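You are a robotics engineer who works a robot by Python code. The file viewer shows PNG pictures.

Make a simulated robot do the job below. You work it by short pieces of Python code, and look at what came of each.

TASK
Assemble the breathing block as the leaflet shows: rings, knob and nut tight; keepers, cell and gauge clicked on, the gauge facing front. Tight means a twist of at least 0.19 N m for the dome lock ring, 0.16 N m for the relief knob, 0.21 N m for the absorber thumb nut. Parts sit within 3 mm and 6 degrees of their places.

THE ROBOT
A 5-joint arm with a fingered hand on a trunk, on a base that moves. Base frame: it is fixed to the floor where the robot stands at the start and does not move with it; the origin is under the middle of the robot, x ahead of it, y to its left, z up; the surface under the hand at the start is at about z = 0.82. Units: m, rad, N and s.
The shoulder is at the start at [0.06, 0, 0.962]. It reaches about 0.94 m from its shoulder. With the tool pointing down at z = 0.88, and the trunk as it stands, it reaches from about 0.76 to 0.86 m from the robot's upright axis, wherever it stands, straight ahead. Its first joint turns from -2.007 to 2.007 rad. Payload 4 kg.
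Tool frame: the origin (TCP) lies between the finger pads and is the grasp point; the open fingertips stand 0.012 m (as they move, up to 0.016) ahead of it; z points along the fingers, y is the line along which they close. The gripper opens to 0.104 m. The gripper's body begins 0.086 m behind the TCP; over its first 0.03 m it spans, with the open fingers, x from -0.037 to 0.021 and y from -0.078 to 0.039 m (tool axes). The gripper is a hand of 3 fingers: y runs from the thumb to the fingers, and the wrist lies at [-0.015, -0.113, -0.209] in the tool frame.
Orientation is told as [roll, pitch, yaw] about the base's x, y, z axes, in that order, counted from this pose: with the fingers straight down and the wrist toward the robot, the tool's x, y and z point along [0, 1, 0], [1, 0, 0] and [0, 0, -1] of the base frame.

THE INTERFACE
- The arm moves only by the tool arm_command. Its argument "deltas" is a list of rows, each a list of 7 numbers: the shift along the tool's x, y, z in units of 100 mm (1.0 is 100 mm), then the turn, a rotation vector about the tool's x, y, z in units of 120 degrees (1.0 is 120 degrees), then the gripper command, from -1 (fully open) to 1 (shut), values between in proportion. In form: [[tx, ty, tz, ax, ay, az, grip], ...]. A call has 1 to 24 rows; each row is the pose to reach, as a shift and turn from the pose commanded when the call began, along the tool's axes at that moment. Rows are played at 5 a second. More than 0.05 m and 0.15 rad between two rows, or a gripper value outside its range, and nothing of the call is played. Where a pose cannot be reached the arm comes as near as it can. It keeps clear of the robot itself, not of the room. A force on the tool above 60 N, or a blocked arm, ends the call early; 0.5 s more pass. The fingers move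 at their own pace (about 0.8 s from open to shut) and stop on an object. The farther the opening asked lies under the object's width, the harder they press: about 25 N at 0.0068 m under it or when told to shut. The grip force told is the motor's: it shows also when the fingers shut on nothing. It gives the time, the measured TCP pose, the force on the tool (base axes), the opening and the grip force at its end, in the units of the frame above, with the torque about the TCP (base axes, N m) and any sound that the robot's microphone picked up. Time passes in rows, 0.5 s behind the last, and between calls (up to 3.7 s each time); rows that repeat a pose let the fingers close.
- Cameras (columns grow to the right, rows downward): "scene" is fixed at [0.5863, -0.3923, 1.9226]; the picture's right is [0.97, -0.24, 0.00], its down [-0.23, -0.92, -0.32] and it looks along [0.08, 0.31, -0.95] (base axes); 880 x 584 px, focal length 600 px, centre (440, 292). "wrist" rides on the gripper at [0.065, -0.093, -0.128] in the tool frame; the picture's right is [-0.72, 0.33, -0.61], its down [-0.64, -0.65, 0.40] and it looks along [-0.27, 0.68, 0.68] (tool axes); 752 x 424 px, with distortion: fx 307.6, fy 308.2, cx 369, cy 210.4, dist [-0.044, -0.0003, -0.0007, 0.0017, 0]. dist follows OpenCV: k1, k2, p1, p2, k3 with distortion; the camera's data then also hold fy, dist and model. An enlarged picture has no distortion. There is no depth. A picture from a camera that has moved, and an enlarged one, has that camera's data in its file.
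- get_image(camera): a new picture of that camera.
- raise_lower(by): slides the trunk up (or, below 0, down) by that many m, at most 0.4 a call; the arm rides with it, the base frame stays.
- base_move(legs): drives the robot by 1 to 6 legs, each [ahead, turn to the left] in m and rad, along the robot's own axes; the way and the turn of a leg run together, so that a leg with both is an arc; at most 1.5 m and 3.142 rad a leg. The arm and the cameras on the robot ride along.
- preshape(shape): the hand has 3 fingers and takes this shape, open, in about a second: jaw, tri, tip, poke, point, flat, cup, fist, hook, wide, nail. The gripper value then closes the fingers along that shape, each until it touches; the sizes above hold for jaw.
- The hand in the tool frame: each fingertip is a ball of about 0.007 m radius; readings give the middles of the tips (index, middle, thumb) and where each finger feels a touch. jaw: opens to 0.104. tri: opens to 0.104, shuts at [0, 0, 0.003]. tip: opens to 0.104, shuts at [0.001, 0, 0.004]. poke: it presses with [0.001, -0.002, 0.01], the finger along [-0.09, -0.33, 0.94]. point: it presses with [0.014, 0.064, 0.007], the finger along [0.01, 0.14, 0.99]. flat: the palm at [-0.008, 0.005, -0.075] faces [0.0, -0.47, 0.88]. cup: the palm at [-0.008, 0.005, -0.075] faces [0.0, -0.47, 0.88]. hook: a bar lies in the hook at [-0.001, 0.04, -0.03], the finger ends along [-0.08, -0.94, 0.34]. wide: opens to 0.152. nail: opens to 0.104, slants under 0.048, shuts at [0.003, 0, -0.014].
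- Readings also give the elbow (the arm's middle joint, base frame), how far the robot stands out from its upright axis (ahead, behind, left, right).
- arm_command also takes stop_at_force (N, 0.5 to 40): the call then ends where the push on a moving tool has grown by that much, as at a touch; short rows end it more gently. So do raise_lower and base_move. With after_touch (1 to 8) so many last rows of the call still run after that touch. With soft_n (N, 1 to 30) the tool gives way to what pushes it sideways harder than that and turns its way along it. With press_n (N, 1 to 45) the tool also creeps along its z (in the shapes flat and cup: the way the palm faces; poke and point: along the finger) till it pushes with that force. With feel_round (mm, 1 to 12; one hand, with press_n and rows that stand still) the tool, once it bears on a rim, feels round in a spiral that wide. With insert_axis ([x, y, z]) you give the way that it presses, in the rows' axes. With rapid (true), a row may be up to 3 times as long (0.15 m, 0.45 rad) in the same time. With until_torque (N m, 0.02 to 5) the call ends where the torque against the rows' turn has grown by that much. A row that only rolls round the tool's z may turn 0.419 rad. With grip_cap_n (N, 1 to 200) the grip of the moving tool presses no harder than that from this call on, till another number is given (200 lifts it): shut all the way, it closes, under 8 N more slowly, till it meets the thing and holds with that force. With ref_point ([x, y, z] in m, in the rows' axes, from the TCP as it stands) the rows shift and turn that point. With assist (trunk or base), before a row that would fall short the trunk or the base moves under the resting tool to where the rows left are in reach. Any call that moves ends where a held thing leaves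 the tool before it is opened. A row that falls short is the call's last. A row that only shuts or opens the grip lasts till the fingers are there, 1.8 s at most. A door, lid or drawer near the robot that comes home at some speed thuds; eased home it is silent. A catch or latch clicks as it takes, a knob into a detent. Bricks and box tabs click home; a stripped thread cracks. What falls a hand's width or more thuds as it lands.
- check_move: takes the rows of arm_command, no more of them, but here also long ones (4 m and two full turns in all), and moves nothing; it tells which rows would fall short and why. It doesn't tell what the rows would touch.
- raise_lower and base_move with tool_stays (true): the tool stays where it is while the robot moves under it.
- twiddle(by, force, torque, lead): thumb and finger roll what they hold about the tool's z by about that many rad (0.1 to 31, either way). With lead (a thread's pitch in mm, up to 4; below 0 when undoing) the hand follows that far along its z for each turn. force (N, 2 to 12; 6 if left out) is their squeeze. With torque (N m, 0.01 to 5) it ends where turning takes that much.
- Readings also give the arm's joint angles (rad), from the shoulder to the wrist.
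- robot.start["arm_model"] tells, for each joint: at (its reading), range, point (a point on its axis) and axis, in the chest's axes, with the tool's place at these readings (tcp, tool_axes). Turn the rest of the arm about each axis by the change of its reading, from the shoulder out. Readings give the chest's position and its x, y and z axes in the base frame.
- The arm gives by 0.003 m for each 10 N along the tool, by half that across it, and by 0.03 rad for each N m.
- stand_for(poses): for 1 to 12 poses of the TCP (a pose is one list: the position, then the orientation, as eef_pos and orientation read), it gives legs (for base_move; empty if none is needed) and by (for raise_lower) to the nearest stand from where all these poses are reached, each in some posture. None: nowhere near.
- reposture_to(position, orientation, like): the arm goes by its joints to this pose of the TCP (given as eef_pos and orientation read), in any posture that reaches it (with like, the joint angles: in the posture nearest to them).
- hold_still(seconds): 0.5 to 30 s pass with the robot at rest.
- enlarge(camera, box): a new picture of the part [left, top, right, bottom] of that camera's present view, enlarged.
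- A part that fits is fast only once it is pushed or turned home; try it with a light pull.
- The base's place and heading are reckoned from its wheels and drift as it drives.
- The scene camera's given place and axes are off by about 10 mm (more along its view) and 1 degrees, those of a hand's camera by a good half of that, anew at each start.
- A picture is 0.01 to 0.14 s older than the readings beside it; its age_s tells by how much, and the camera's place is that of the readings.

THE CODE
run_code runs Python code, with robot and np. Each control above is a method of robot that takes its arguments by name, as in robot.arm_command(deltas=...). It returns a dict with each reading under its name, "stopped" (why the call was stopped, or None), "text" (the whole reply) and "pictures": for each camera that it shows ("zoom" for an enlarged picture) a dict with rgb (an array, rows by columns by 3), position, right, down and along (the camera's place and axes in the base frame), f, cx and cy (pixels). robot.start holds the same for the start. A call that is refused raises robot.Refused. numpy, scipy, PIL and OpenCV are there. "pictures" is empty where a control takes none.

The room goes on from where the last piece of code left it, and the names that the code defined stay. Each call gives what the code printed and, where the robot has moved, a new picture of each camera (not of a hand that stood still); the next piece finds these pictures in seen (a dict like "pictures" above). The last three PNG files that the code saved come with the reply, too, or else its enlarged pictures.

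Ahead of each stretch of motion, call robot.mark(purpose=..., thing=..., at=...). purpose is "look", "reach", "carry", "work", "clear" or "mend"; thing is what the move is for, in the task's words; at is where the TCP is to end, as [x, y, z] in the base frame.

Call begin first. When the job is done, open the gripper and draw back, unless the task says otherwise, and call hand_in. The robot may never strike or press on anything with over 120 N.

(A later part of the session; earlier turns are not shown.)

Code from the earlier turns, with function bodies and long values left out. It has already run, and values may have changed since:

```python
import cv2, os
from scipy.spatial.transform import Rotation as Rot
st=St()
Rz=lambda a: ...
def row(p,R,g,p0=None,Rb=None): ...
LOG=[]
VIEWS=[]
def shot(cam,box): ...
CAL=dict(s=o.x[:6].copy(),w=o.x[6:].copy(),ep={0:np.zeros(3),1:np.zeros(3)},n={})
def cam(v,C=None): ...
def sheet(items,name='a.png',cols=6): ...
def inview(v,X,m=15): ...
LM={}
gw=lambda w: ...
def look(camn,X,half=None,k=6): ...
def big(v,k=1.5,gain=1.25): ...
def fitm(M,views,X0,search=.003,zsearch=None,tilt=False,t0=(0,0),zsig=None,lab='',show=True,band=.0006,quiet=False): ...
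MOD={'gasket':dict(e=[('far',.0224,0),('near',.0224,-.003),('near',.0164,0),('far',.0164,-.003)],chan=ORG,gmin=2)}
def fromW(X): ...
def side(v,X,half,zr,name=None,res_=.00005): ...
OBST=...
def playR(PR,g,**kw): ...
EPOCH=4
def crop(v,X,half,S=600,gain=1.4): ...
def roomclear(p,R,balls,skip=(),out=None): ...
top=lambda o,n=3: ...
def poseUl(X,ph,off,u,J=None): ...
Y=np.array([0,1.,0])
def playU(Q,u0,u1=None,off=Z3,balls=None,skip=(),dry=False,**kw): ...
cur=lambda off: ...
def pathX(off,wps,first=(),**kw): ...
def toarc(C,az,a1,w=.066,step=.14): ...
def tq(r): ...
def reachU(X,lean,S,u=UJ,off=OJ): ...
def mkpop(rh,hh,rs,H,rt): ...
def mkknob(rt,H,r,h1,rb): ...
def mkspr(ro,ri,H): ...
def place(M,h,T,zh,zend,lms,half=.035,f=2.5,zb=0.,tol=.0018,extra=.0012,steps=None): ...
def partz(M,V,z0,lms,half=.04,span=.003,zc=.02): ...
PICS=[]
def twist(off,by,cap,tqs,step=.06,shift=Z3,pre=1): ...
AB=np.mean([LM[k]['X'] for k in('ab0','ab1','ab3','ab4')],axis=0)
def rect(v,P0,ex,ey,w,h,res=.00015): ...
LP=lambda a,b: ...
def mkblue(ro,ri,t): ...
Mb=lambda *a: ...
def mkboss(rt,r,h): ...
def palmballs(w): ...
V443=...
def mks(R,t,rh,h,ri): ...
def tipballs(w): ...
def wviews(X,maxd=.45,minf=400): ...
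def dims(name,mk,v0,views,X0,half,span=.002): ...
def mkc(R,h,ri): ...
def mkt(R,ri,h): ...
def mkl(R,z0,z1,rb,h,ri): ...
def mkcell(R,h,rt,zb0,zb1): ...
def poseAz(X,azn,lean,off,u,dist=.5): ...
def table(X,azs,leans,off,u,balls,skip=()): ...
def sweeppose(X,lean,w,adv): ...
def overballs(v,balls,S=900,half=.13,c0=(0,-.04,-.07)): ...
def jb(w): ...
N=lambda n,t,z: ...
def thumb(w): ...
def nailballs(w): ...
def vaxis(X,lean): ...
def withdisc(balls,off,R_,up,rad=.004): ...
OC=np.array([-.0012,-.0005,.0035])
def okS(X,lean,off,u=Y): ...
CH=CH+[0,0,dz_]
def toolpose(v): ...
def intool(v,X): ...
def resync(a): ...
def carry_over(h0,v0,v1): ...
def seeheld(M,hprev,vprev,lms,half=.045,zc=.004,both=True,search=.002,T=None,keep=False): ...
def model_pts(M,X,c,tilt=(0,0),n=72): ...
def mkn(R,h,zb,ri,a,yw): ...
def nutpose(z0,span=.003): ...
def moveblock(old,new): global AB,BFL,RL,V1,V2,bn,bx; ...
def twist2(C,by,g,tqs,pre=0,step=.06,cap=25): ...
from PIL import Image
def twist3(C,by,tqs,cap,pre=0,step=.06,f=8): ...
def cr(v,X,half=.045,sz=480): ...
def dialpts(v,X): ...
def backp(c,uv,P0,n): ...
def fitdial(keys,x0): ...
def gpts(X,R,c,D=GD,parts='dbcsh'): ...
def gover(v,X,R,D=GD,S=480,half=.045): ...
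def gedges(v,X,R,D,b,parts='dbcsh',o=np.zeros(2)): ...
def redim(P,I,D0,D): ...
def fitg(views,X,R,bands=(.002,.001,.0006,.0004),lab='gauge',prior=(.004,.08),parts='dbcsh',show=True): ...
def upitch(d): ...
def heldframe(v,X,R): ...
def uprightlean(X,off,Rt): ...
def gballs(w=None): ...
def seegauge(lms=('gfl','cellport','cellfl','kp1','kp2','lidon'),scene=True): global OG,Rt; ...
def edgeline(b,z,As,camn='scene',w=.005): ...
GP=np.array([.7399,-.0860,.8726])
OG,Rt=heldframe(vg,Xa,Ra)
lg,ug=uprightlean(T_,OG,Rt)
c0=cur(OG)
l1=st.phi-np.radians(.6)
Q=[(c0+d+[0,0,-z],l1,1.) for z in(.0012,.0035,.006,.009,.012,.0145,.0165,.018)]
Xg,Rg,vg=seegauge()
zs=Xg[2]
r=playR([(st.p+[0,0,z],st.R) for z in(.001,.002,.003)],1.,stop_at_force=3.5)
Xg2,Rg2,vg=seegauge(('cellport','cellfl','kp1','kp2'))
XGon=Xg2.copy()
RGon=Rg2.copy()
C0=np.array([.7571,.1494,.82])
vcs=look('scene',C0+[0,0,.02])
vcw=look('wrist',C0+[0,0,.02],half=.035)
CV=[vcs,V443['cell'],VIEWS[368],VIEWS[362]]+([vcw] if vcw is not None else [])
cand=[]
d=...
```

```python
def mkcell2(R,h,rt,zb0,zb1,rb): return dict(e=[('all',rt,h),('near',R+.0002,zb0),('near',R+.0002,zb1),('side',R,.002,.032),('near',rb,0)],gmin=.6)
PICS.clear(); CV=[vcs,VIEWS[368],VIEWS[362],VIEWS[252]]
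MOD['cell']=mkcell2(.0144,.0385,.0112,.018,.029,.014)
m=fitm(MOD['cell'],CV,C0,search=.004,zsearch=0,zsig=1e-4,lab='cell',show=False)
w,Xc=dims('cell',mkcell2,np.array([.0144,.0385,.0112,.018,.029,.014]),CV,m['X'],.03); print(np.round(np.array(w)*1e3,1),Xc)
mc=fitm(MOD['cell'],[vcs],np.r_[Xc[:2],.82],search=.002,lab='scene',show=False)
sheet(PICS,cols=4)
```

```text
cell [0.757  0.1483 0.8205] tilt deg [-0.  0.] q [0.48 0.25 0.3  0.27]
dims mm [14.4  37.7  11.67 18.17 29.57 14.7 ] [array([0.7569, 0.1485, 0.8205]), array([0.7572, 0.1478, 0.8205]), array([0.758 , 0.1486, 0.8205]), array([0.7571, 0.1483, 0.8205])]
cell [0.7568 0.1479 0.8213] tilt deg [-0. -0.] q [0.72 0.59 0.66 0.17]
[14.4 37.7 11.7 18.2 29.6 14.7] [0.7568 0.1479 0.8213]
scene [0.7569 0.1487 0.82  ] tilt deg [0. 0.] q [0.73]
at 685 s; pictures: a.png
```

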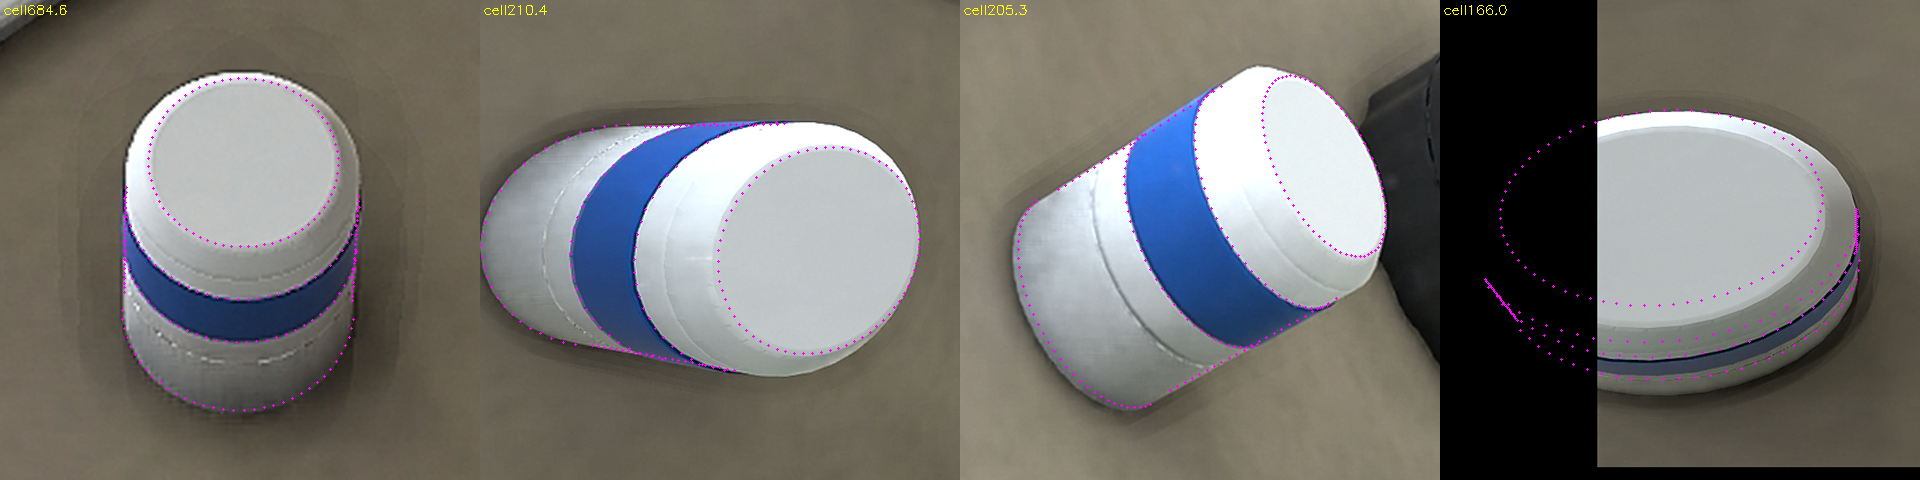

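```python
MOD['cell']=mkcell2(.0144,.038,.0116,.0185,.030,.0144); XC=np.array([.7569,.1485,.82]); OBST['cell']=(np.r_[XC[:2],.84],.0146,.858)
CP=LM['cellfl']['X'].copy()
for l in(-14,-8,0,8):
    A_=np.r_[XC[:2],.845]; B_=np.r_[CP[:2],.8726+.025]
    pa,Ra_,_=poseUl(fromW(A_),np.radians(l),OC,Y); pb,Rb_,_=poseUl(fromW(B_),np.radians(l),OC,Y)
    print(l,reachU(A_,l,CH[2],Y,OC)[0],reachU(B_,l,CH[2],Y,OC)[0],reachU(B_+[0,0,.04],l,CH[2],Y,OC)[0],top(roomclear(pa,Ra_,jb(.046),('cell',)),2),top(roomclear(pb,Rb_,jb(.046),('cellport',)),3))
v=look('scene',XC+[0,.02,0],k=4); Image.fromarray(rect(v,np.array([.68,.26,.82]),np.array([1,0,0]),np.array([0,-1,0]),.16,.16,res=.0002)).save('a.png')
Ac=fromW(np.r_[XC[:2],.845]); c0=cur(OC); g0=st.g; st.g=gw(.036)
Q=[(c0,st.phi,gw(.036))]*2+pathX(OC,[(c0+[0,0,.036],None,None),(Ac+[0,-.03,.10],-8,gw(.046)),(Ac+[0,0,.055],-8,gw(.046)),(Ac+[0,0,.028],-8,gw(.046))],first=(.005,),vmax=.036); st.g=g0
PR=playU(Q,ug,Y,off=OC,balls=jb,dry=True)
for (p,R),q in zip(PR,Q): print(np.round(q[0],3),round(np.degrees(q[1]),1),top(roomclear(p,R,jb((1-q[2])*.052)),2))
print(np.round((PR[0][0]-st.p)*1e3,2),np.degrees(Rot.from_matrix(PR[0][1]@st.R.T).as_rotvec()))
```

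```text
-14 True True True [(0.032, 'table', 't2'), (0.059, 'block', 't3')] [(0.019, 'block', 'itip'), (0.023, 'v1', 't3'), (0.029, 'ring1on', 't2')]
-8 True True True [(0.032, 'table', 't2'), (0.06, 'block', 't3')] [(0.02, 'block', 'itip'), (0.024, 'v1', 't3'), (0.028, 'ring1on', 't2')]
0 True True True [(0.032, 'table', 't2'), (0.061, 'block', 't3')] [(0.021, 'block', 'ttip'), (0.024, 'v1', 't3'), (0.027, 'ring1on', 't2')]
8 True True True [(0.032, 'table', 't2'), (0.062, 'block', 't3')] [(0.019, 'block', 'mtip'), (0.023, 'v1', 't3'), (0.026, 'ring1on', 't2')]
14 rows, clear [(-0.008, 'gauge', 'ttip'), (0.014, 'cell', 'ttip'), (0.04, 'gport', 'itip'), (0.042, 'v2', 't2')]
[ 0.738 -0.082  0.933] -14.6 [(-0.008, 'gauge', 'ttip'), (0.04, 'gport', 'itip')]
[ 0.738 -0.082  0.933] -14.6 [(-0.008, 'gauge', 'ttip'), (0.04, 'gport', 'itip')]
[ 0.738 -0.082  0.938] -14.6 [(-0.008, 'gauge', 'ttip'), (0.044, 'gport', 'itip')]
[ 0.738 -0.082  0.954] -14.5 [(-0.001, 'gauge', 'itip'), (0.052, 'v2', 'ttip')]
[ 0.74  -0.056  0.965] -13.7 [(0.016, 'gauge', 'ttip'), (0.063, 'v2', 'ttip')]
[ 0.743 -0.025  0.962] -12.7 [(0.022, 'gauge', 'ttip'), (0.075, 'v2', 'ttip')]
[0.745 0.006 0.959] -11.7 [(0.045, 'gauge', 'ttip'), (0.071, 'cellport', 'ttip')]
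[0.748 0.038 0.955] -10.7 [(0.072, 'cellport', 'ttip'), (0.072, 'gauge', 'ttip')]
[0.75  0.069 0.951] -9.7 [(0.082, 'block', 'ttip'), (0.082, 'cellport', 'ttip')]
[0.753 0.1   0.946] -8.7 [(0.08, 'cell', 'itip'), (0.086, 'block', 'ttip')]
[0.754 0.127 0.932] -8.1 [(0.065, 'cell', 'itip'), (0.086, 'block', 'ttip')]
[0.755 0.145 0.906] -8.0 [(0.041, 'cell', 'itip'), (0.08, 'block', 'ttip')]
[0.755 0.15  0.884] -8.0 [(0.023, 'cell', 'itip'), (0.072, 'table', 't2')]
[0.755 0.15  0.873] -8.0 [(0.014, 'cell', 'ttip'), (0.06, 'table', 't2')]
[-0.01  0.   -0.  ] [-0.0443  0.0373  0.2663]
at 685 s; pictures: a.png
```

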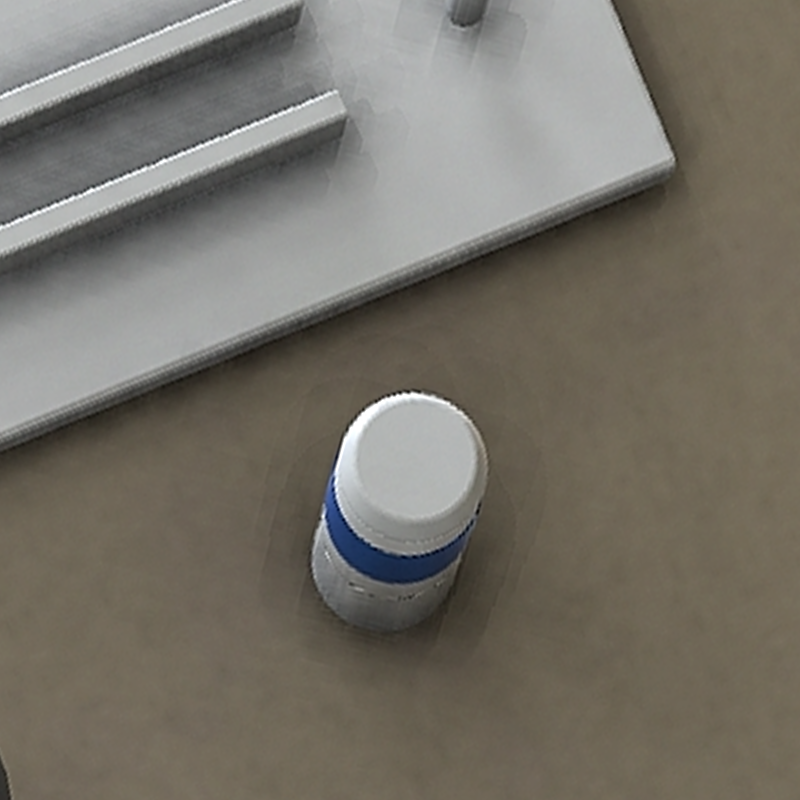

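```python
robot.mark(purpose='clear',thing='gauge',at=[.738,-.082,.97])
c0=cur(OC); g0=st.g; st.g=gw(.036)
Q=[(c0,st.phi,gw(.036))]*2+pathX(OC,[(c0+[0,0,.046],None,None),(Ac+[0,-.04,.105],-5,gw(.046)),(Ac+[0,0,.06],-5,gw(.046)),(Ac+[0,0,.028],-5,gw(.046))],first=(.006,),vmax=.036); st.g=g0
PR=playU(Q,ug,Y,off=OC,balls=jb,skip=('gauge',),dry=True); print([np.round(q[0],3).tolist() for q in Q[:6]])
r=playR(PR[:4],[q[2] for q in Q[:4]])
robot.mark(purpose='reach',thing='O2 cell',at=[float(XC[0]),float(XC[1]),.848])
if not r['stopped'] and r['finger_gap']>.03 and not r.get('touch'):
    r=playR(PR[4:],[q[2] for q in Q[4:]]); st.phi=Q[-1][1]; print(np.round((st.pm-st.p)*1e3,1))
PICS.clear(); vc=look('wrist',XC+[0,0,.02],half=.035); hc=fitm(MOD['cell'],[vc],XC,search=.004,lab='cell'); tp,tR=toolpose(vc)
Pc=hc['X']+[0,0,.025]; print('wanted shift mm',np.round((Pc-(tp+tR@OC))*1e3,1))
vs=look('scene',XGon+[0,0,.03]); fitg([vs],XGon,RGon,prior=(.001,.04)); PICS[0]=(PICS[0][0],cv2.resize(PICS[0][1],(600,600))); sheet(PICS)
```

```text
14 rows, clear [(0.014, 'cell', 'ttip'), (0.04, 'gport', 'itip'), (0.042, 'v2', 't2'), (0.051, 'relief', 'ttip')]
[[0.738, -0.082, 0.933], [0.738, -0.082, 0.933], [0.738, -0.082, 0.939], [0.738, -0.082, 0.955], [0.74, -0.062, 0.974], [0.743, -0.029, 0.971]]
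t 685.8 p [0.7381, -0.0802, 0.9579] o [-0.254, 0.091, 0.555] F [-0.2, -0.3, -0.3] T [0.03, -0.03, -0.02] gap 0.0359 gf 0.0 stop None {"joints allow a turn about the tool's z of": [0.0, 0.0]}
t 688.1 p [0.7543, 0.1504, 0.8747] o [-0.089, 0.003, 0.716] F [-0.2, -0.5, 0.1] T [-0.02, 0.0, 0.0] gap 0.0451 gf 0.1 stop None {"joints allow a turn about the tool's z of": [0.0, 0.0]}
[ 0.3 -1.4 -1.7]
cell [0.7577 0.1489 0.82  ] tilt deg [0. 0.] q [0.46]
wanted shift mm [ -1.1   0.5 -26.6]
gauge [ 0.7403 -0.0858  0.8728] faces 211.9 axis lean deg [-0.1  0.6] q [0.9]
at 688 s; pictures: scene, wrist, a.png
```

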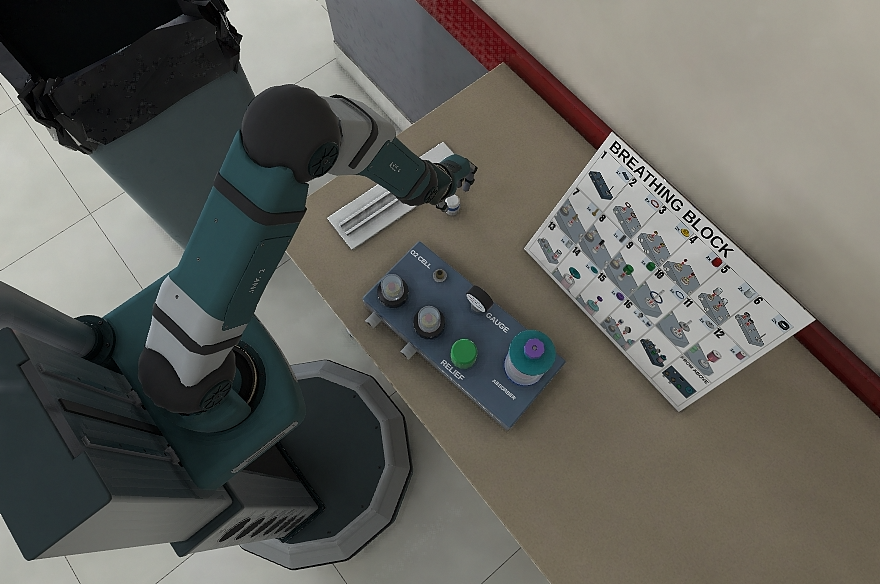

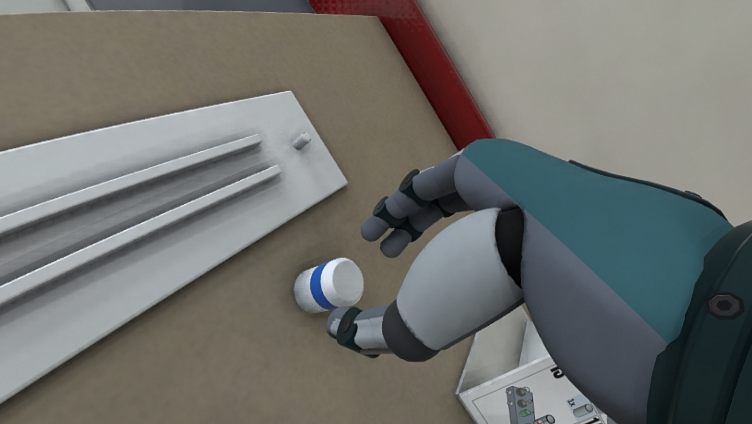

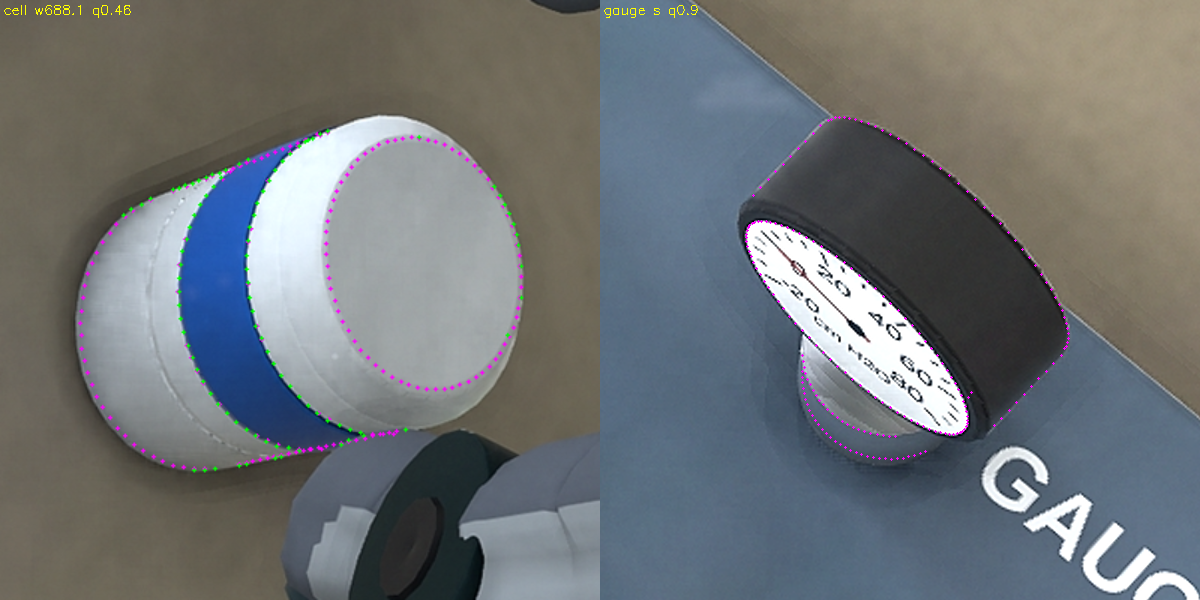

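```python
for k in('cellport','cellfl'):
    v=look('scene',LM[k]['X']); m=fitm(MOD[LM[k]['M']],[v],LM[k]['X'],search=.002,lab=k,show=False); LM[k]['Xs']=m['X']
PICS.clear(); w,Xc=dims('cell',mkcell2,np.array([.0144,.038,.0116,.018,.0295,.0144]),[vc,VIEWS[362],VIEWS[368]],np.r_[hc['X'][:2],.82],.03); PICS.clear()
hc=fitm(MOD['cell'],[vc],hc['X'],search=.001,lab='cell'); Pc=hc['X']+[0,0,.025]; d=Rz(-CAL['ep'][EPOCH][2])@(Pc-(tp+tR@OC)); print(np.round(d*1e3,1))
c0=cur(OC); Q=[(c0+d*s,st.phi,gw(.042)) for s in(.35,.75,1)]
r=playU(Q,Y,off=OC,balls=jb,skip=('cell',),stop_at_force=4)
if not r['stopped']:
    r=playR([(st.p,st.R)],1.,grip_cap_n=12); print(r['fingertips'],r.get('touch'))
vc=look('wrist',XC+[0,0,.02],half=.035); hc=fitm(MOD['cell'],[vc],hc['X'],search=.003,tilt=True,lab='cell'); print('band centre in tool',np.round(intool(vc,hc['X']+[0,0,.025])*1e3,1)); sheet(PICS)
```

```text
cellport [ 0.688  -0.0065  0.8867] tilt deg [ 0. -0.] q [1.]
cellfl [ 0.6879 -0.0064  0.8726] tilt deg [0. 0.] q [1.]
dims mm [14.4  37.83 11.93 18.27 29.67 14.8 ] [array([0.7578, 0.1489, 0.82  ]), array([0.7586, 0.1489, 0.82  ]), array([0.7574, 0.1479, 0.82  ])]
cell [0.7569 0.1479 0.821 ] tilt deg [-0. -0.] q [0.18 0.56 0.52]
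cell [0.7578 0.1488 0.82  ] tilt deg [-0.  0.] q [0.67]
[ -1.    0.5 -26.6]
3 rows, clear [(0.034, 'table', 't2'), (0.062, 'block', 't3'), (0.111, 'cellport', 't4'), (0.118, 'v1', 'blk')]
t 689.6 p [0.7539, 0.1524, 0.8494] o [-0.087, 0.003, 0.716] F [0.1, 0.5, -0.1] T [0.01, 0.01, 0.05] gap 0.0426 gf 0.1 stop None {"joints allow a turn about the tool's z of": [0.0, 0.0]}
   read-cmd mm [ 0.9  0.1 -0.4]
   touch None 
t 690.9 p [0.7538, 0.1523, 0.8496] o [-0.089, 0.003, 0.716] F [0.2, -0.3, 0.2] T [0.0, 0.03, 0.03] gap 0.0216 gf 8.6 stop None {'mean force': [-0.02, -0.29, 0.2], 'touch': [[0.0026, 0.0128, 0.0041], [-0.0092, 0.0122, 0.0044], [-0.0007, -0.0152, 0.0032]], "joints allow a turn about the tool's z of": [0.0, 0.0]}
[[0.0056, 0.0168, 0.0041], [-0.0109, 0.0172, 0.0042], [-0.0004, -0.0207, 0.0023]] [[0.0026, 0.0128, 0.0041], [-0.0092, 0.0122, 0.0044], [-0.0007, -0.0152, 0.0032]]
cell [0.7587 0.148  0.82  ] tilt deg [0.4 0.1] q [0.42]
band centre in tool [-2.9  1.8  6.1]
at 691 s; pictures: scene, wrist, a.png
```

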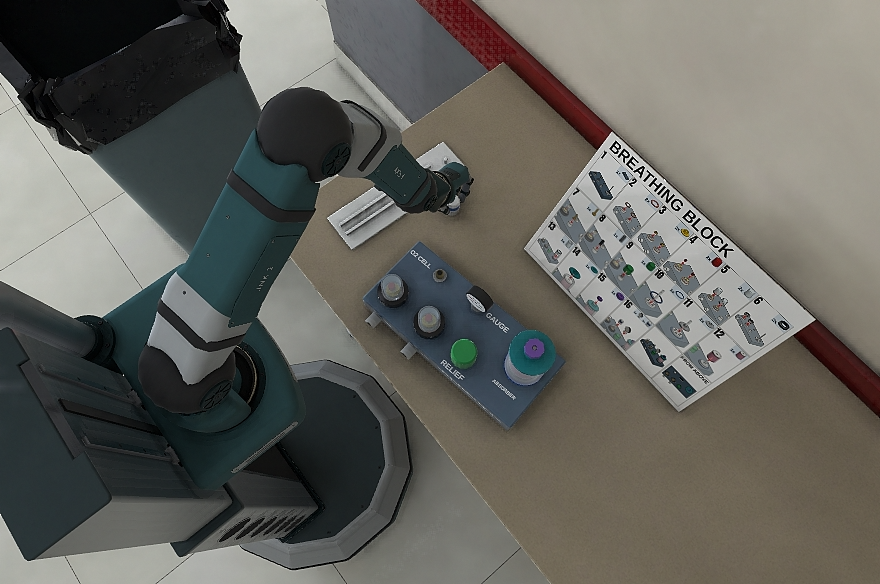

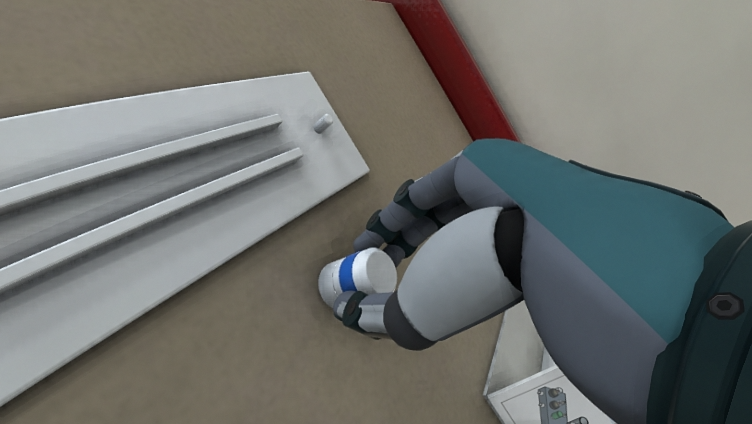

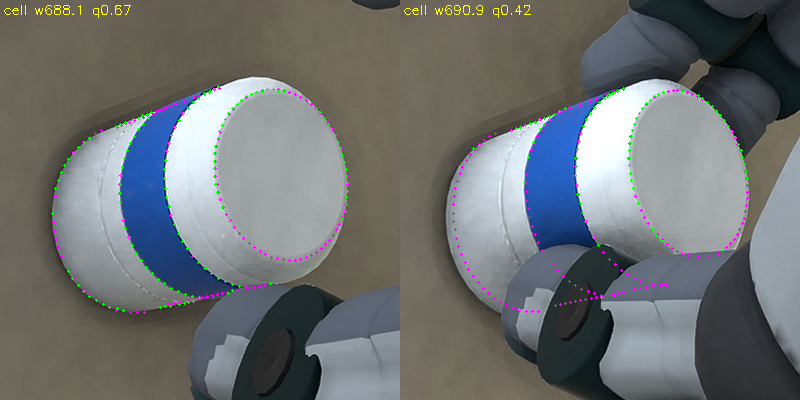

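```python
PICS.clear(); tp,tR=toolpose(vc); Xi=tp+tR@np.array([-.002,-.001,.0035])-[0,0,.025]
hc=fitm(MOD['cell'],[vc],Xi,search=.002,zsearch=.002,zsig=.02,tilt=True,lab='cell'); OCe=intool(vc,hc['X']); print('bottom in tool',np.round(OCe*1e3,1),'band',np.round(intool(vc,hc['X']+[0,0,.025])*1e3,1))
CP=np.array([.6880,-.00645,.8726])
def cballs(w=None): return withdisc(jb(.026),OCe,.0145,tR.T@[0,0,1])
if hc['q'][0]>.5 and np.linalg.norm(hc['X']-Xi)<.003:
    robot.mark(purpose='carry',thing='O2 cell',at=[float(CP[0]),float(CP[1]),.901])
    c0=cur(OCe); Hc=fromW(np.r_[CP[:2],.895])
    Q=pathX(OCe,[(c0+[-.004,-.008,.085],None,1.),(Hc+[0,0,.022],None,1.),(Hc,None,1.)],first=(.004,.012),vmax=.034)
    r=playU(Q,Y,off=OCe,balls=cballs,skip=('cell','table')); print(r['fingertips'])
    hc,vc=seeheld('cell',hc,vc,['cellfl','kp1','kp2'],half=.04,zc=.019,T=CP,keep=True)
sheet(PICS)
```

```text
cell [0.7562 0.1476 0.822 ] tilt deg [0.2 0.9] q [0.51]
bottom in tool [ 0.5 -0.3 28.8] band [-1.7 -0.3  3.9]
11 rows, clear [(0.008, 'cellport', 'part'), (0.025, 'block', 'part'), (0.037, 'v1', 't2'), (0.045, 'ring1on', 'ttip')]
t 693.6 p [0.6873, -0.0042, 0.9228] o [-0.091, 0.0, 0.492] F [-0.1, 0.3, -0.3] T [0.0, -0.01, -0.01] gap 0.0203 gf 12.0 stop None {'touch': [[0.0042, 0.0126, 0.0039], [-0.0082, 0.0128, 0.004], [-0.0007, -0.0151, 0.0032]], "joints allow a turn about the tool's z of": [0.0, 0.0]}
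   read-cmd mm [ 0.9 -0.9 -1. ]
   touch [[0.0042, 0.0126, 0.0039], [-0.0082, 0.0128, 0.004], [-0.0007, -0.0151, 0.0032]] 
[[0.0056, 0.0168, 0.0041], [-0.0109, 0.0172, 0.0042], [0.0, -0.0201, 0.003]]
reg [ 2.   1.1 -0.9 -0.7 -0.1 -2.3] [('cellfl', np.float64(0.11)), ('kp1', np.float64(0.09))]
  true-cmd mm [ 2.9  0.2 -1.8]
w [ 0.6906 -0.0084  0.8954] tilt deg [-2.3  0.1] q [0.56]
cell [ 0.6899 -0.0084  0.8964] tilt deg [-2.6 -0.4] q [0.44 0.48]
  off the target mm [ 1.88 -1.94]
at 694 s; pictures: scene, wrist, a.png
```

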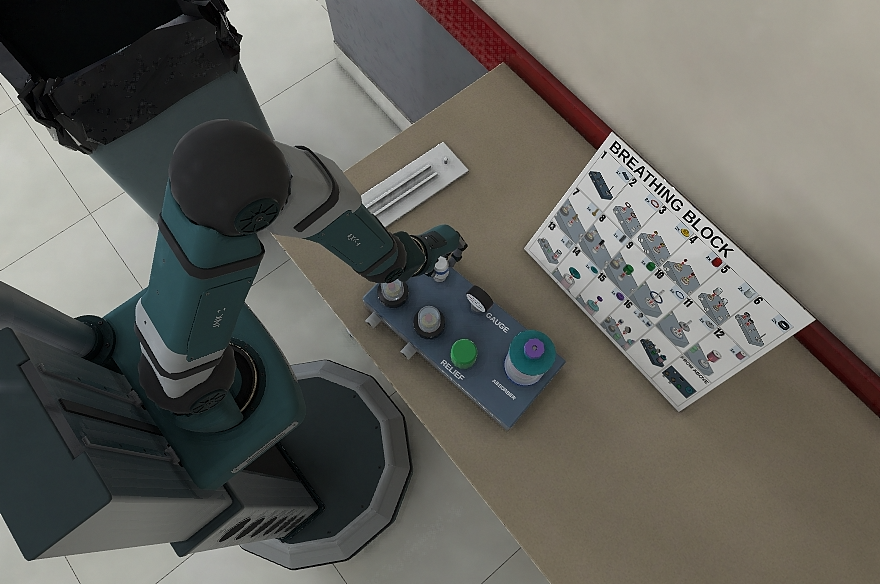

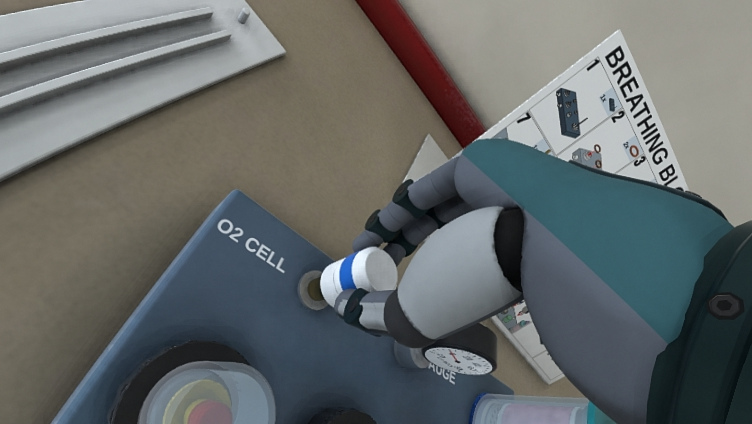

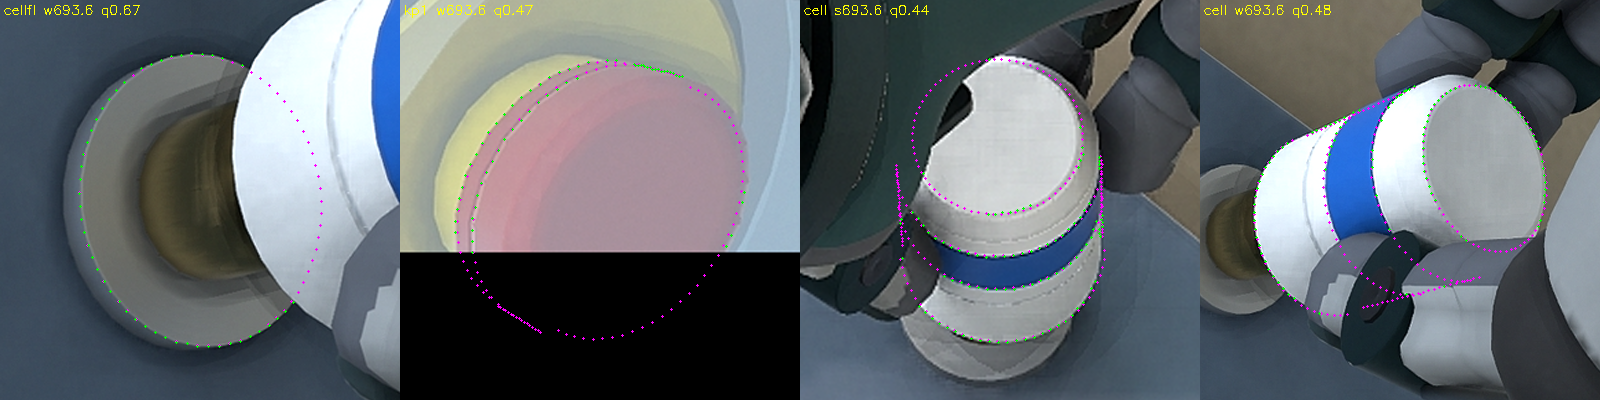

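```python
for k in('cellport','cellfl'): LM[k]['X']=np.r_[CP[:2],LM[k]['X'][2]]
LM['kp1']['X'][:2]=[.5951,-.0193]; LM['kp2']['X'][:2]=[.644,-.0944]
hc,vc=seeheld('cell',hc,vc,['cellfl'],half=.04,zc=.019,T=CP)
def cellframe(h,v):
    tp,tR=toolpose(v); ax=tR.T@Rot.from_rotvec([*h['t'],0]).as_matrix()[:,2]; u=Y-ax*(ax@Y); u/=np.linalg.norm(u); return tR.T@(h['X']-tp),np.c_[-u,np.cross(ax,-u),ax]
OCe,Rc_=cellframe(hc,vc); c0=cur(OCe); T_=c0+Rz(-CAL['ep'][EPOCH][2])@(np.r_[CP[:2],.8895]-hc['X']); lc,uc=uprightlean(T_,OCe,Rc_); print(np.degrees(lc),np.degrees(st.phi),np.round(uc,3),np.round((T_-c0)*1e3,1))
if abs(lc-st.phi)<.08 and abs(uc[2])<.08:
    Q=[(c0+(T_-c0)*[a,a,b],st.phi+(lc-st.phi)*a,1.) for a,b in((.6,.3),(1,.7),(1,1))]
    r=playU(Q,Y,uc,off=OCe,stop_at_force=3)
    hc,vc=seeheld('cell',hc,vc,['cellfl'],half=.04,zc=.019,T=CP,keep=True)
sheet(PICS)
```

```text
reg [ 0.5  1.3  0.   0.2 -0.1  0. ] [('cellfl', np.float64(0.02))]
  true-cmd mm [ 1.4  0.3 -0.9]
w [ 0.6891 -0.0082  0.8962] tilt deg [-2.2  0.2] q [0.56]
cell [ 0.6893 -0.0083  0.8961] tilt deg [-2.4 -0.1] q [0.55 0.59]
  off the target mm [ 1.35 -1.81]
-2.977410035398624 -5.0 [0.001 1.    0.015] [-1.4  1.8 -6.6]
t 694.6 p [0.6865, -0.0025, 0.9174] o [-0.052, -0.012, 0.44] F [1.0, 0.4, -0.9] T [0.02, 0.0, 0.02] gap 0.0203 gf 12.0 stop None {'touch': [[0.0042, 0.0128, 0.0046], [-0.0078, 0.0133, 0.0042], [-0.0013, -0.0149, 0.0035]], "joints allow a turn about the tool's z of": [0.0, 0.0]}
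   read-cmd mm [1.3 0.  0.2]
   touch [[0.0042, 0.0128, 0.0046], [-0.0078, 0.0133, 0.0042], [-0.0013, -0.0149, 0.0035]] 
reg [ 0.7 -0.1  0.1 -0.  -0.1  0. ] [('cellfl', np.float64(0.01))]
  true-cmd mm [ 2.  -0.1  0.3]
w [ 0.6883 -0.0058  0.8886] tilt deg [0.1 0.5] q [0.55]
cell [ 0.6879 -0.0057  0.8892] tilt deg [-0.  0.] q [0.53 0.48]
  off the target mm [-0.08  0.75]
at 695 s; pictures: scene, wrist, a.png
```

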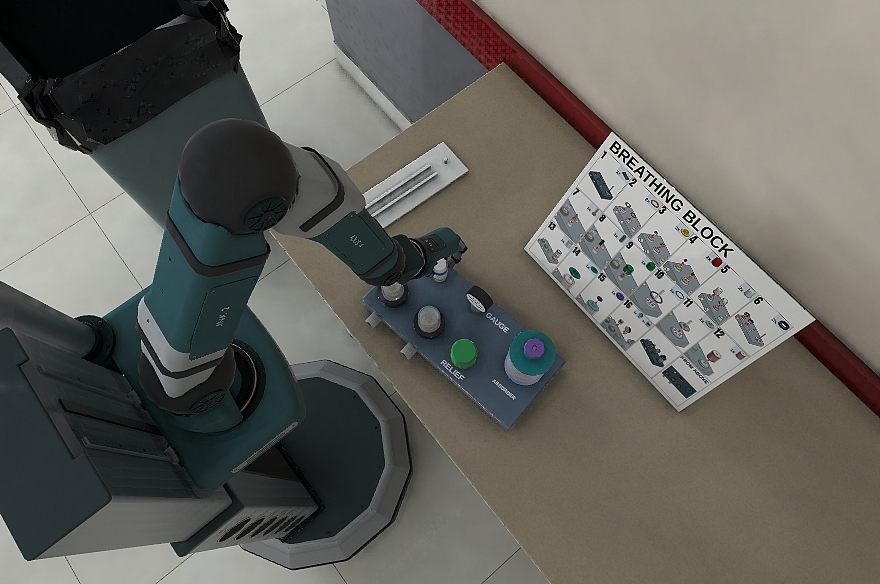

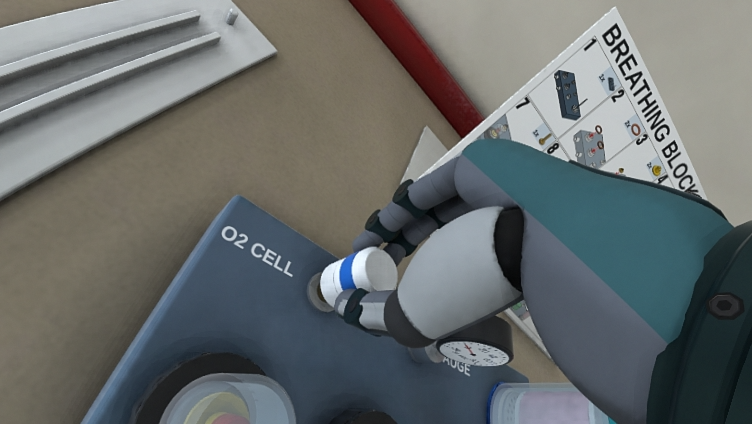

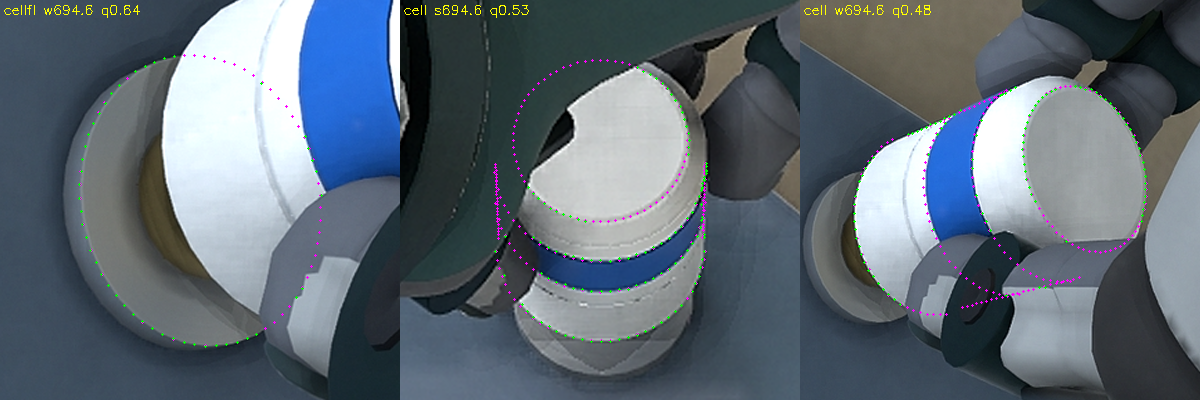

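```python
robot.mark(purpose='work',thing='O2 cell',at=[float(CP[0]),float(CP[1]),.901])
c0=cur(OCe); d=np.array([0,-.0006,0])
Q=[(c0+d+[0,0,-z],st.phi,1.) for z in(.0012,.0035,.006,.009,.012,.0145,.0165,.018)]
r=playU(Q,uc,off=OCe,stop_at_force=4); print(r['fingertips'],r.get('heard'))
hc,vc=seeheld('cell',hc,vc,['kp1'],half=.04,zc=.019,T=CP); sheet(PICS)
```

```text
t 696.8 p [0.6861, -0.004, 0.9018] o [-0.052, -0.012, 0.44] F [0.5, -0.7, -0.1] T [-0.01, 0.03, -0.04] gap 0.0202 gf 12.3 stop stopped in row 8: the force on the tool changed by as much as was asked; the commanded pose now lies on the row's line, as far along as the tool got {'touch': [[0.0044, 0.0137, 0.0041], [-0.0087, 0.0127, 0.0029], [-0.0017, -0.0146, 0.0033]], "joints allow a turn about the tool's z of": [0.0, 0.0], 'heard': 'snap', 'stopped in row 8': "the force on the tool changed by as much as was asked; the commanded pose now lies on the row's line, as far along as the tool got"}
   touch [[0.0044, 0.0137, 0.0041], [-0.0087, 0.0127, 0.0029], [-0.0017, -0.0146, 0.0033]] snap
[[0.0054, 0.0156, 0.0033], [-0.0109, 0.0172, 0.0042], [0.0, -0.0201, 0.003]] snap
reg [0. 0. 0. 0. 0. 0.] []
  true-cmd mm [0. 0. 0.]
w [ 0.6876 -0.0065  0.8738] tilt deg [0.2 0.3] q [0.56]
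cell [ 0.688  -0.0064  0.8741] tilt deg [-0.1 -0.4] q [0.54 0.42]
  off the target mm [0.04 0.02]
at 697 s; pictures: scene, wrist, a.png
```

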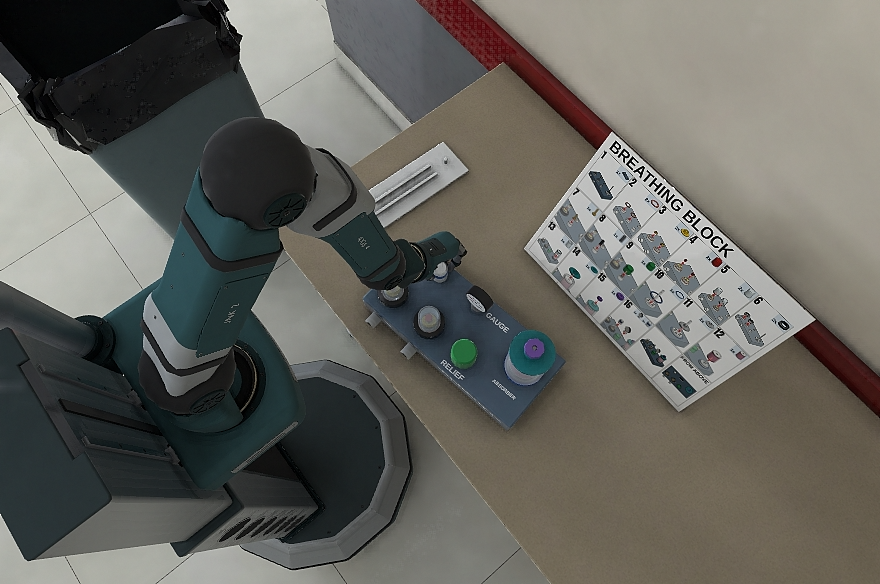

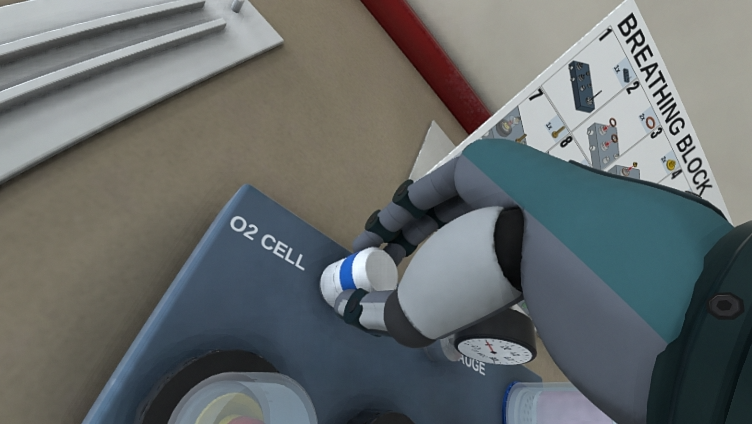

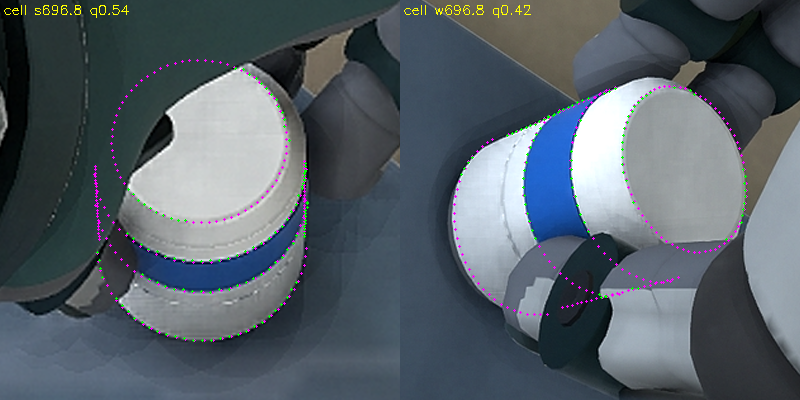

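```python
zs=hc['X'][2]; zt=st.pm[2]
r=playR([(st.p+[0,0,z],st.R) for z in(.001,.002,.003,.004)],1.,stop_at_force=3.5); print(r.get('heard'))
hc,vc=seeheld('cell',hc,vc,[],half=.04,zc=.019,T=CP); print('cell rose mm',round((hc['X'][2]-zs)*1e3,1),'tool',round((st.pm[2]-zt)*1e3,1)); sheet(PICS)
```

```text
t 697.9 p [0.6861, -0.0041, 0.902] o [-0.052, -0.012, 0.44] F [0.4, -0.2, -0.7] T [0.0, 0.01, 0.02] gap 0.0199 gf 11.7 stop stopped in row 3: the force on the tool changed by as much as was asked; the commanded pose now lies on the row's line, as far along as the tool got {'touch': [[0.0046, 0.0131, 0.0031], [-0.0077, 0.0121, 0.0037], [-0.0011, -0.0146, 0.0036]], "joints allow a turn about the tool's z of": [0.0, 0.0], 'stopped in row 3': "the force on the tool changed by as much as was asked; the commanded pose now lies on the row's line, as far along as the tool got"}
None
reg [0. 0. 0. 0. 0. 0.] []
  true-cmd mm [0. 0. 0.]
w [ 0.6877 -0.0065  0.8737] tilt deg [0.2 0.5] q [0.55]
cell [ 0.6878 -0.0064  0.8739] tilt deg [0.1 0.2] q [0.5  0.54]
  off the target mm [-0.25  0.07]
cell rose mm -0.1 tool 0.2
at 698 s; pictures: scene, wrist, a.png
```

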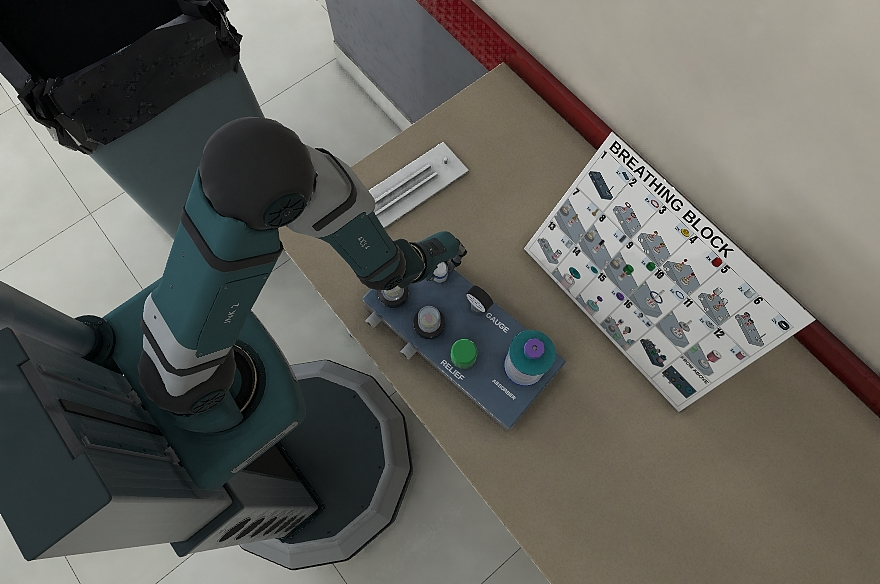

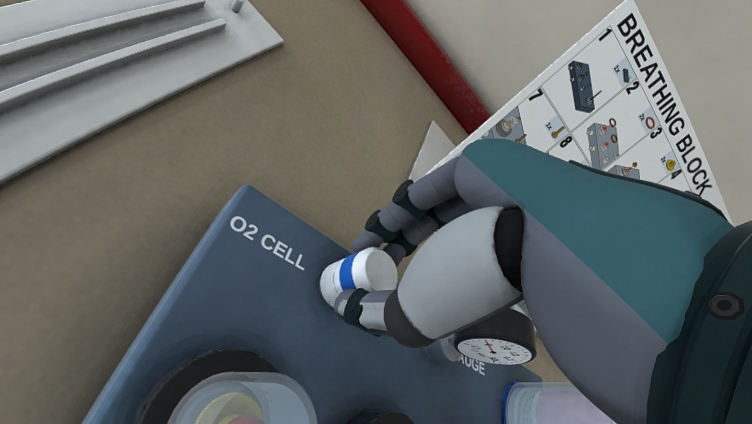

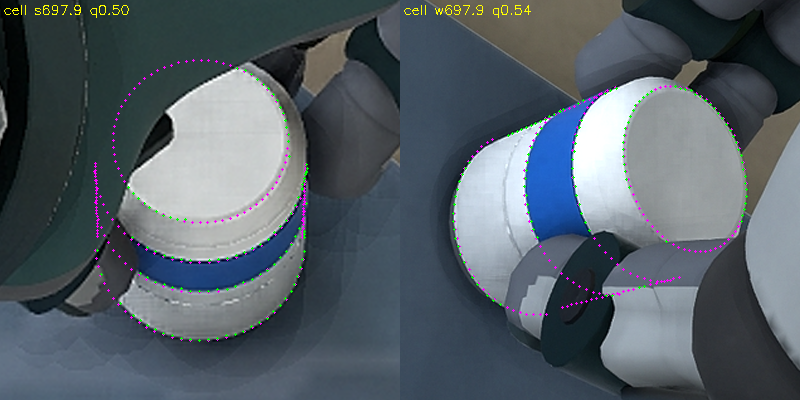

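```python
OBST['cell']=(np.r_[CP[:2],.89],.0146,.912)
c0=cur(OC); E_=np.array([.665,.11,1.03]); g0=st.g; st.g=gw(.046)
Q=[(c0,st.phi,gw(.046))]*2+pathX(OC,[(c0+[0,0,.075],None,gw(.05)),(E_,0,-1.)],first=(.006,),vmax=.036); st.g=g0
PR=playU(Q,uc,Y,off=OC,balls=jb,dry=True); print(robot.check_move(deltas=[row(p,R,float(q[2])) for (p,R),q in zip(PR,Q)])['text'])
robot.mark(purpose='clear',thing='O2 cell',at=list(map(float,PR[-1][0])))
r=playU(Q,uc,Y,off=OC)
```

```text
11 rows, clear [(0.009, 'cell', 'ttip'), (0.018, 'cellport', 'itip'), (0.021, 'block', 'ttip'), (0.023, 'v1', 't3')]
every row is in reach
fingertips at the last pose, as now bent (base frame): [[0.674, 0.125, 1.03], [0.685, 0.112, 1.03], [0.649, 0.099, 1.031]]
t 700.5 p [0.6611, 0.1118, 1.0338] o [0.002, -0.003, 0.626] F [0.2, 1.0, -1.3] T [-0.01, -0.04, 0.02] gap 0.0984 gf 0.1 stop None {"joints allow a turn about the tool's z of": [0.0, 0.0]}
   read-cmd mm [-3.6  0.5  0.3]
   touch None
at 700 s; pictures: scene, wrist
```

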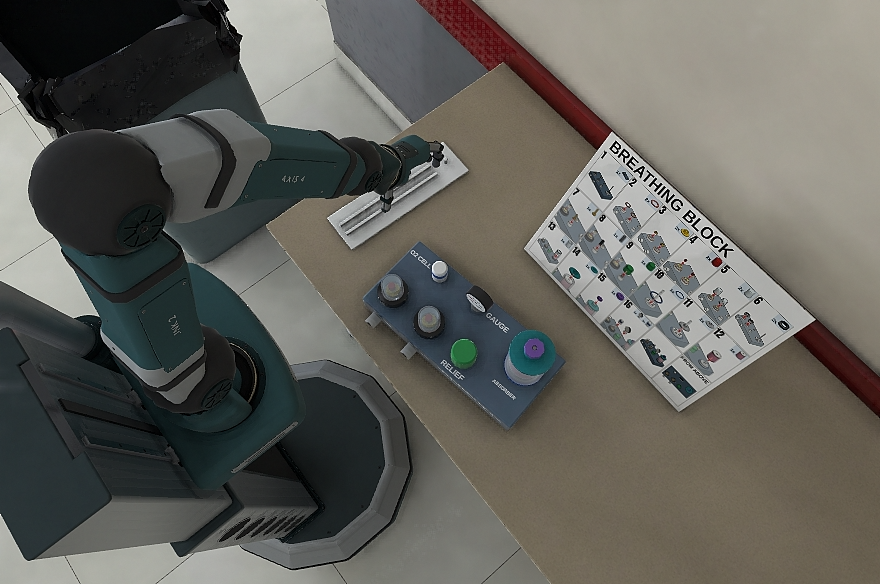

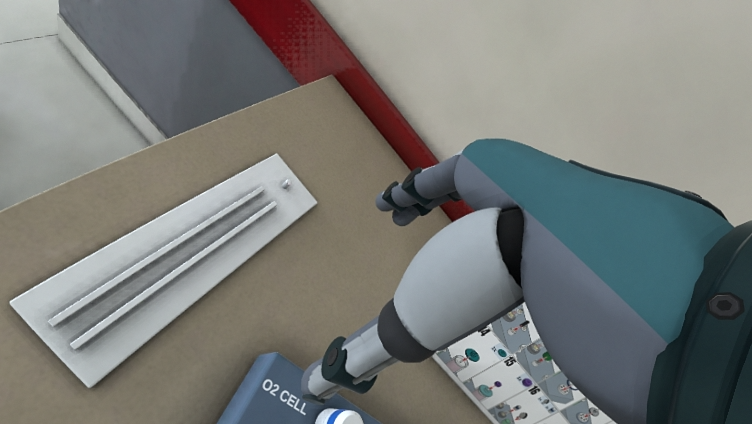

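```python
PICS.clear()
vs=look('scene',XGon+[0,0,.03]); fitg([vs],XGon,RGon,prior=(.001,.04),show=False)
v=look('scene',CP+[0,0,.02]); m=fitm(MOD['cell'],[v],np.r_[CP[:2],.8735],search=.002,tilt=True,lab='cell',show=False)
for k in('kp1','kp2'):
    v=look('scene',LM[k]['X']); fitm(MOD[LM[k]['M']],[v],LM[k]['X'],search=.003,lab=k,show=False)
v=look('scene',np.r_[AB[:2],.99]); fitm(MOD['nut'],[v],np.r_[AB[:2],.9812],search=.002,tilt=True,lab='nut',show=False)
z=shot('scene',[310,230,620,436]); Image.fromarray(big(z,2)).save('a.png')
z2=shot('scene',[600,310,740,403]); Image.fromarray(big(z2,1.6)).save('b.png')
s0=np.asarray(robot.start['pictures']['scene']['rgb']).astype(np.uint8); s1=np.asarray(robot.get_image(camera='scene')['pictures']['scene']['rgb']).astype(np.uint8)
Image.fromarray(np.hstack([s0,s1])).save('c.png')
print([ (l['t'],l['heard']) for l in LOG if l.get('heard')])
```

```text
gauge [ 0.7402 -0.0856  0.8729] faces 211.9 axis lean deg [-0.   0.4] q [0.9]
cell [ 0.6881 -0.0062  0.8735] tilt deg [-0.4 -0.4] q [0.72]
kp1 [ 0.5952 -0.0192  0.9186] tilt deg [-0.  0.] q [0.63]
kp2 [ 0.644  -0.0944  0.9186] tilt deg [-0.  0.] q [0.66]
nut [ 0.7887 -0.2122  0.9812] tilt deg [-0.1 -0.3] q [0.75]
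[(89.7, 'snap'), (176.5, 'snap'), (683.5, 'snap'), (696.8, 'snap')]
at 700 s; pictures: a.png, b.png, c.png
```

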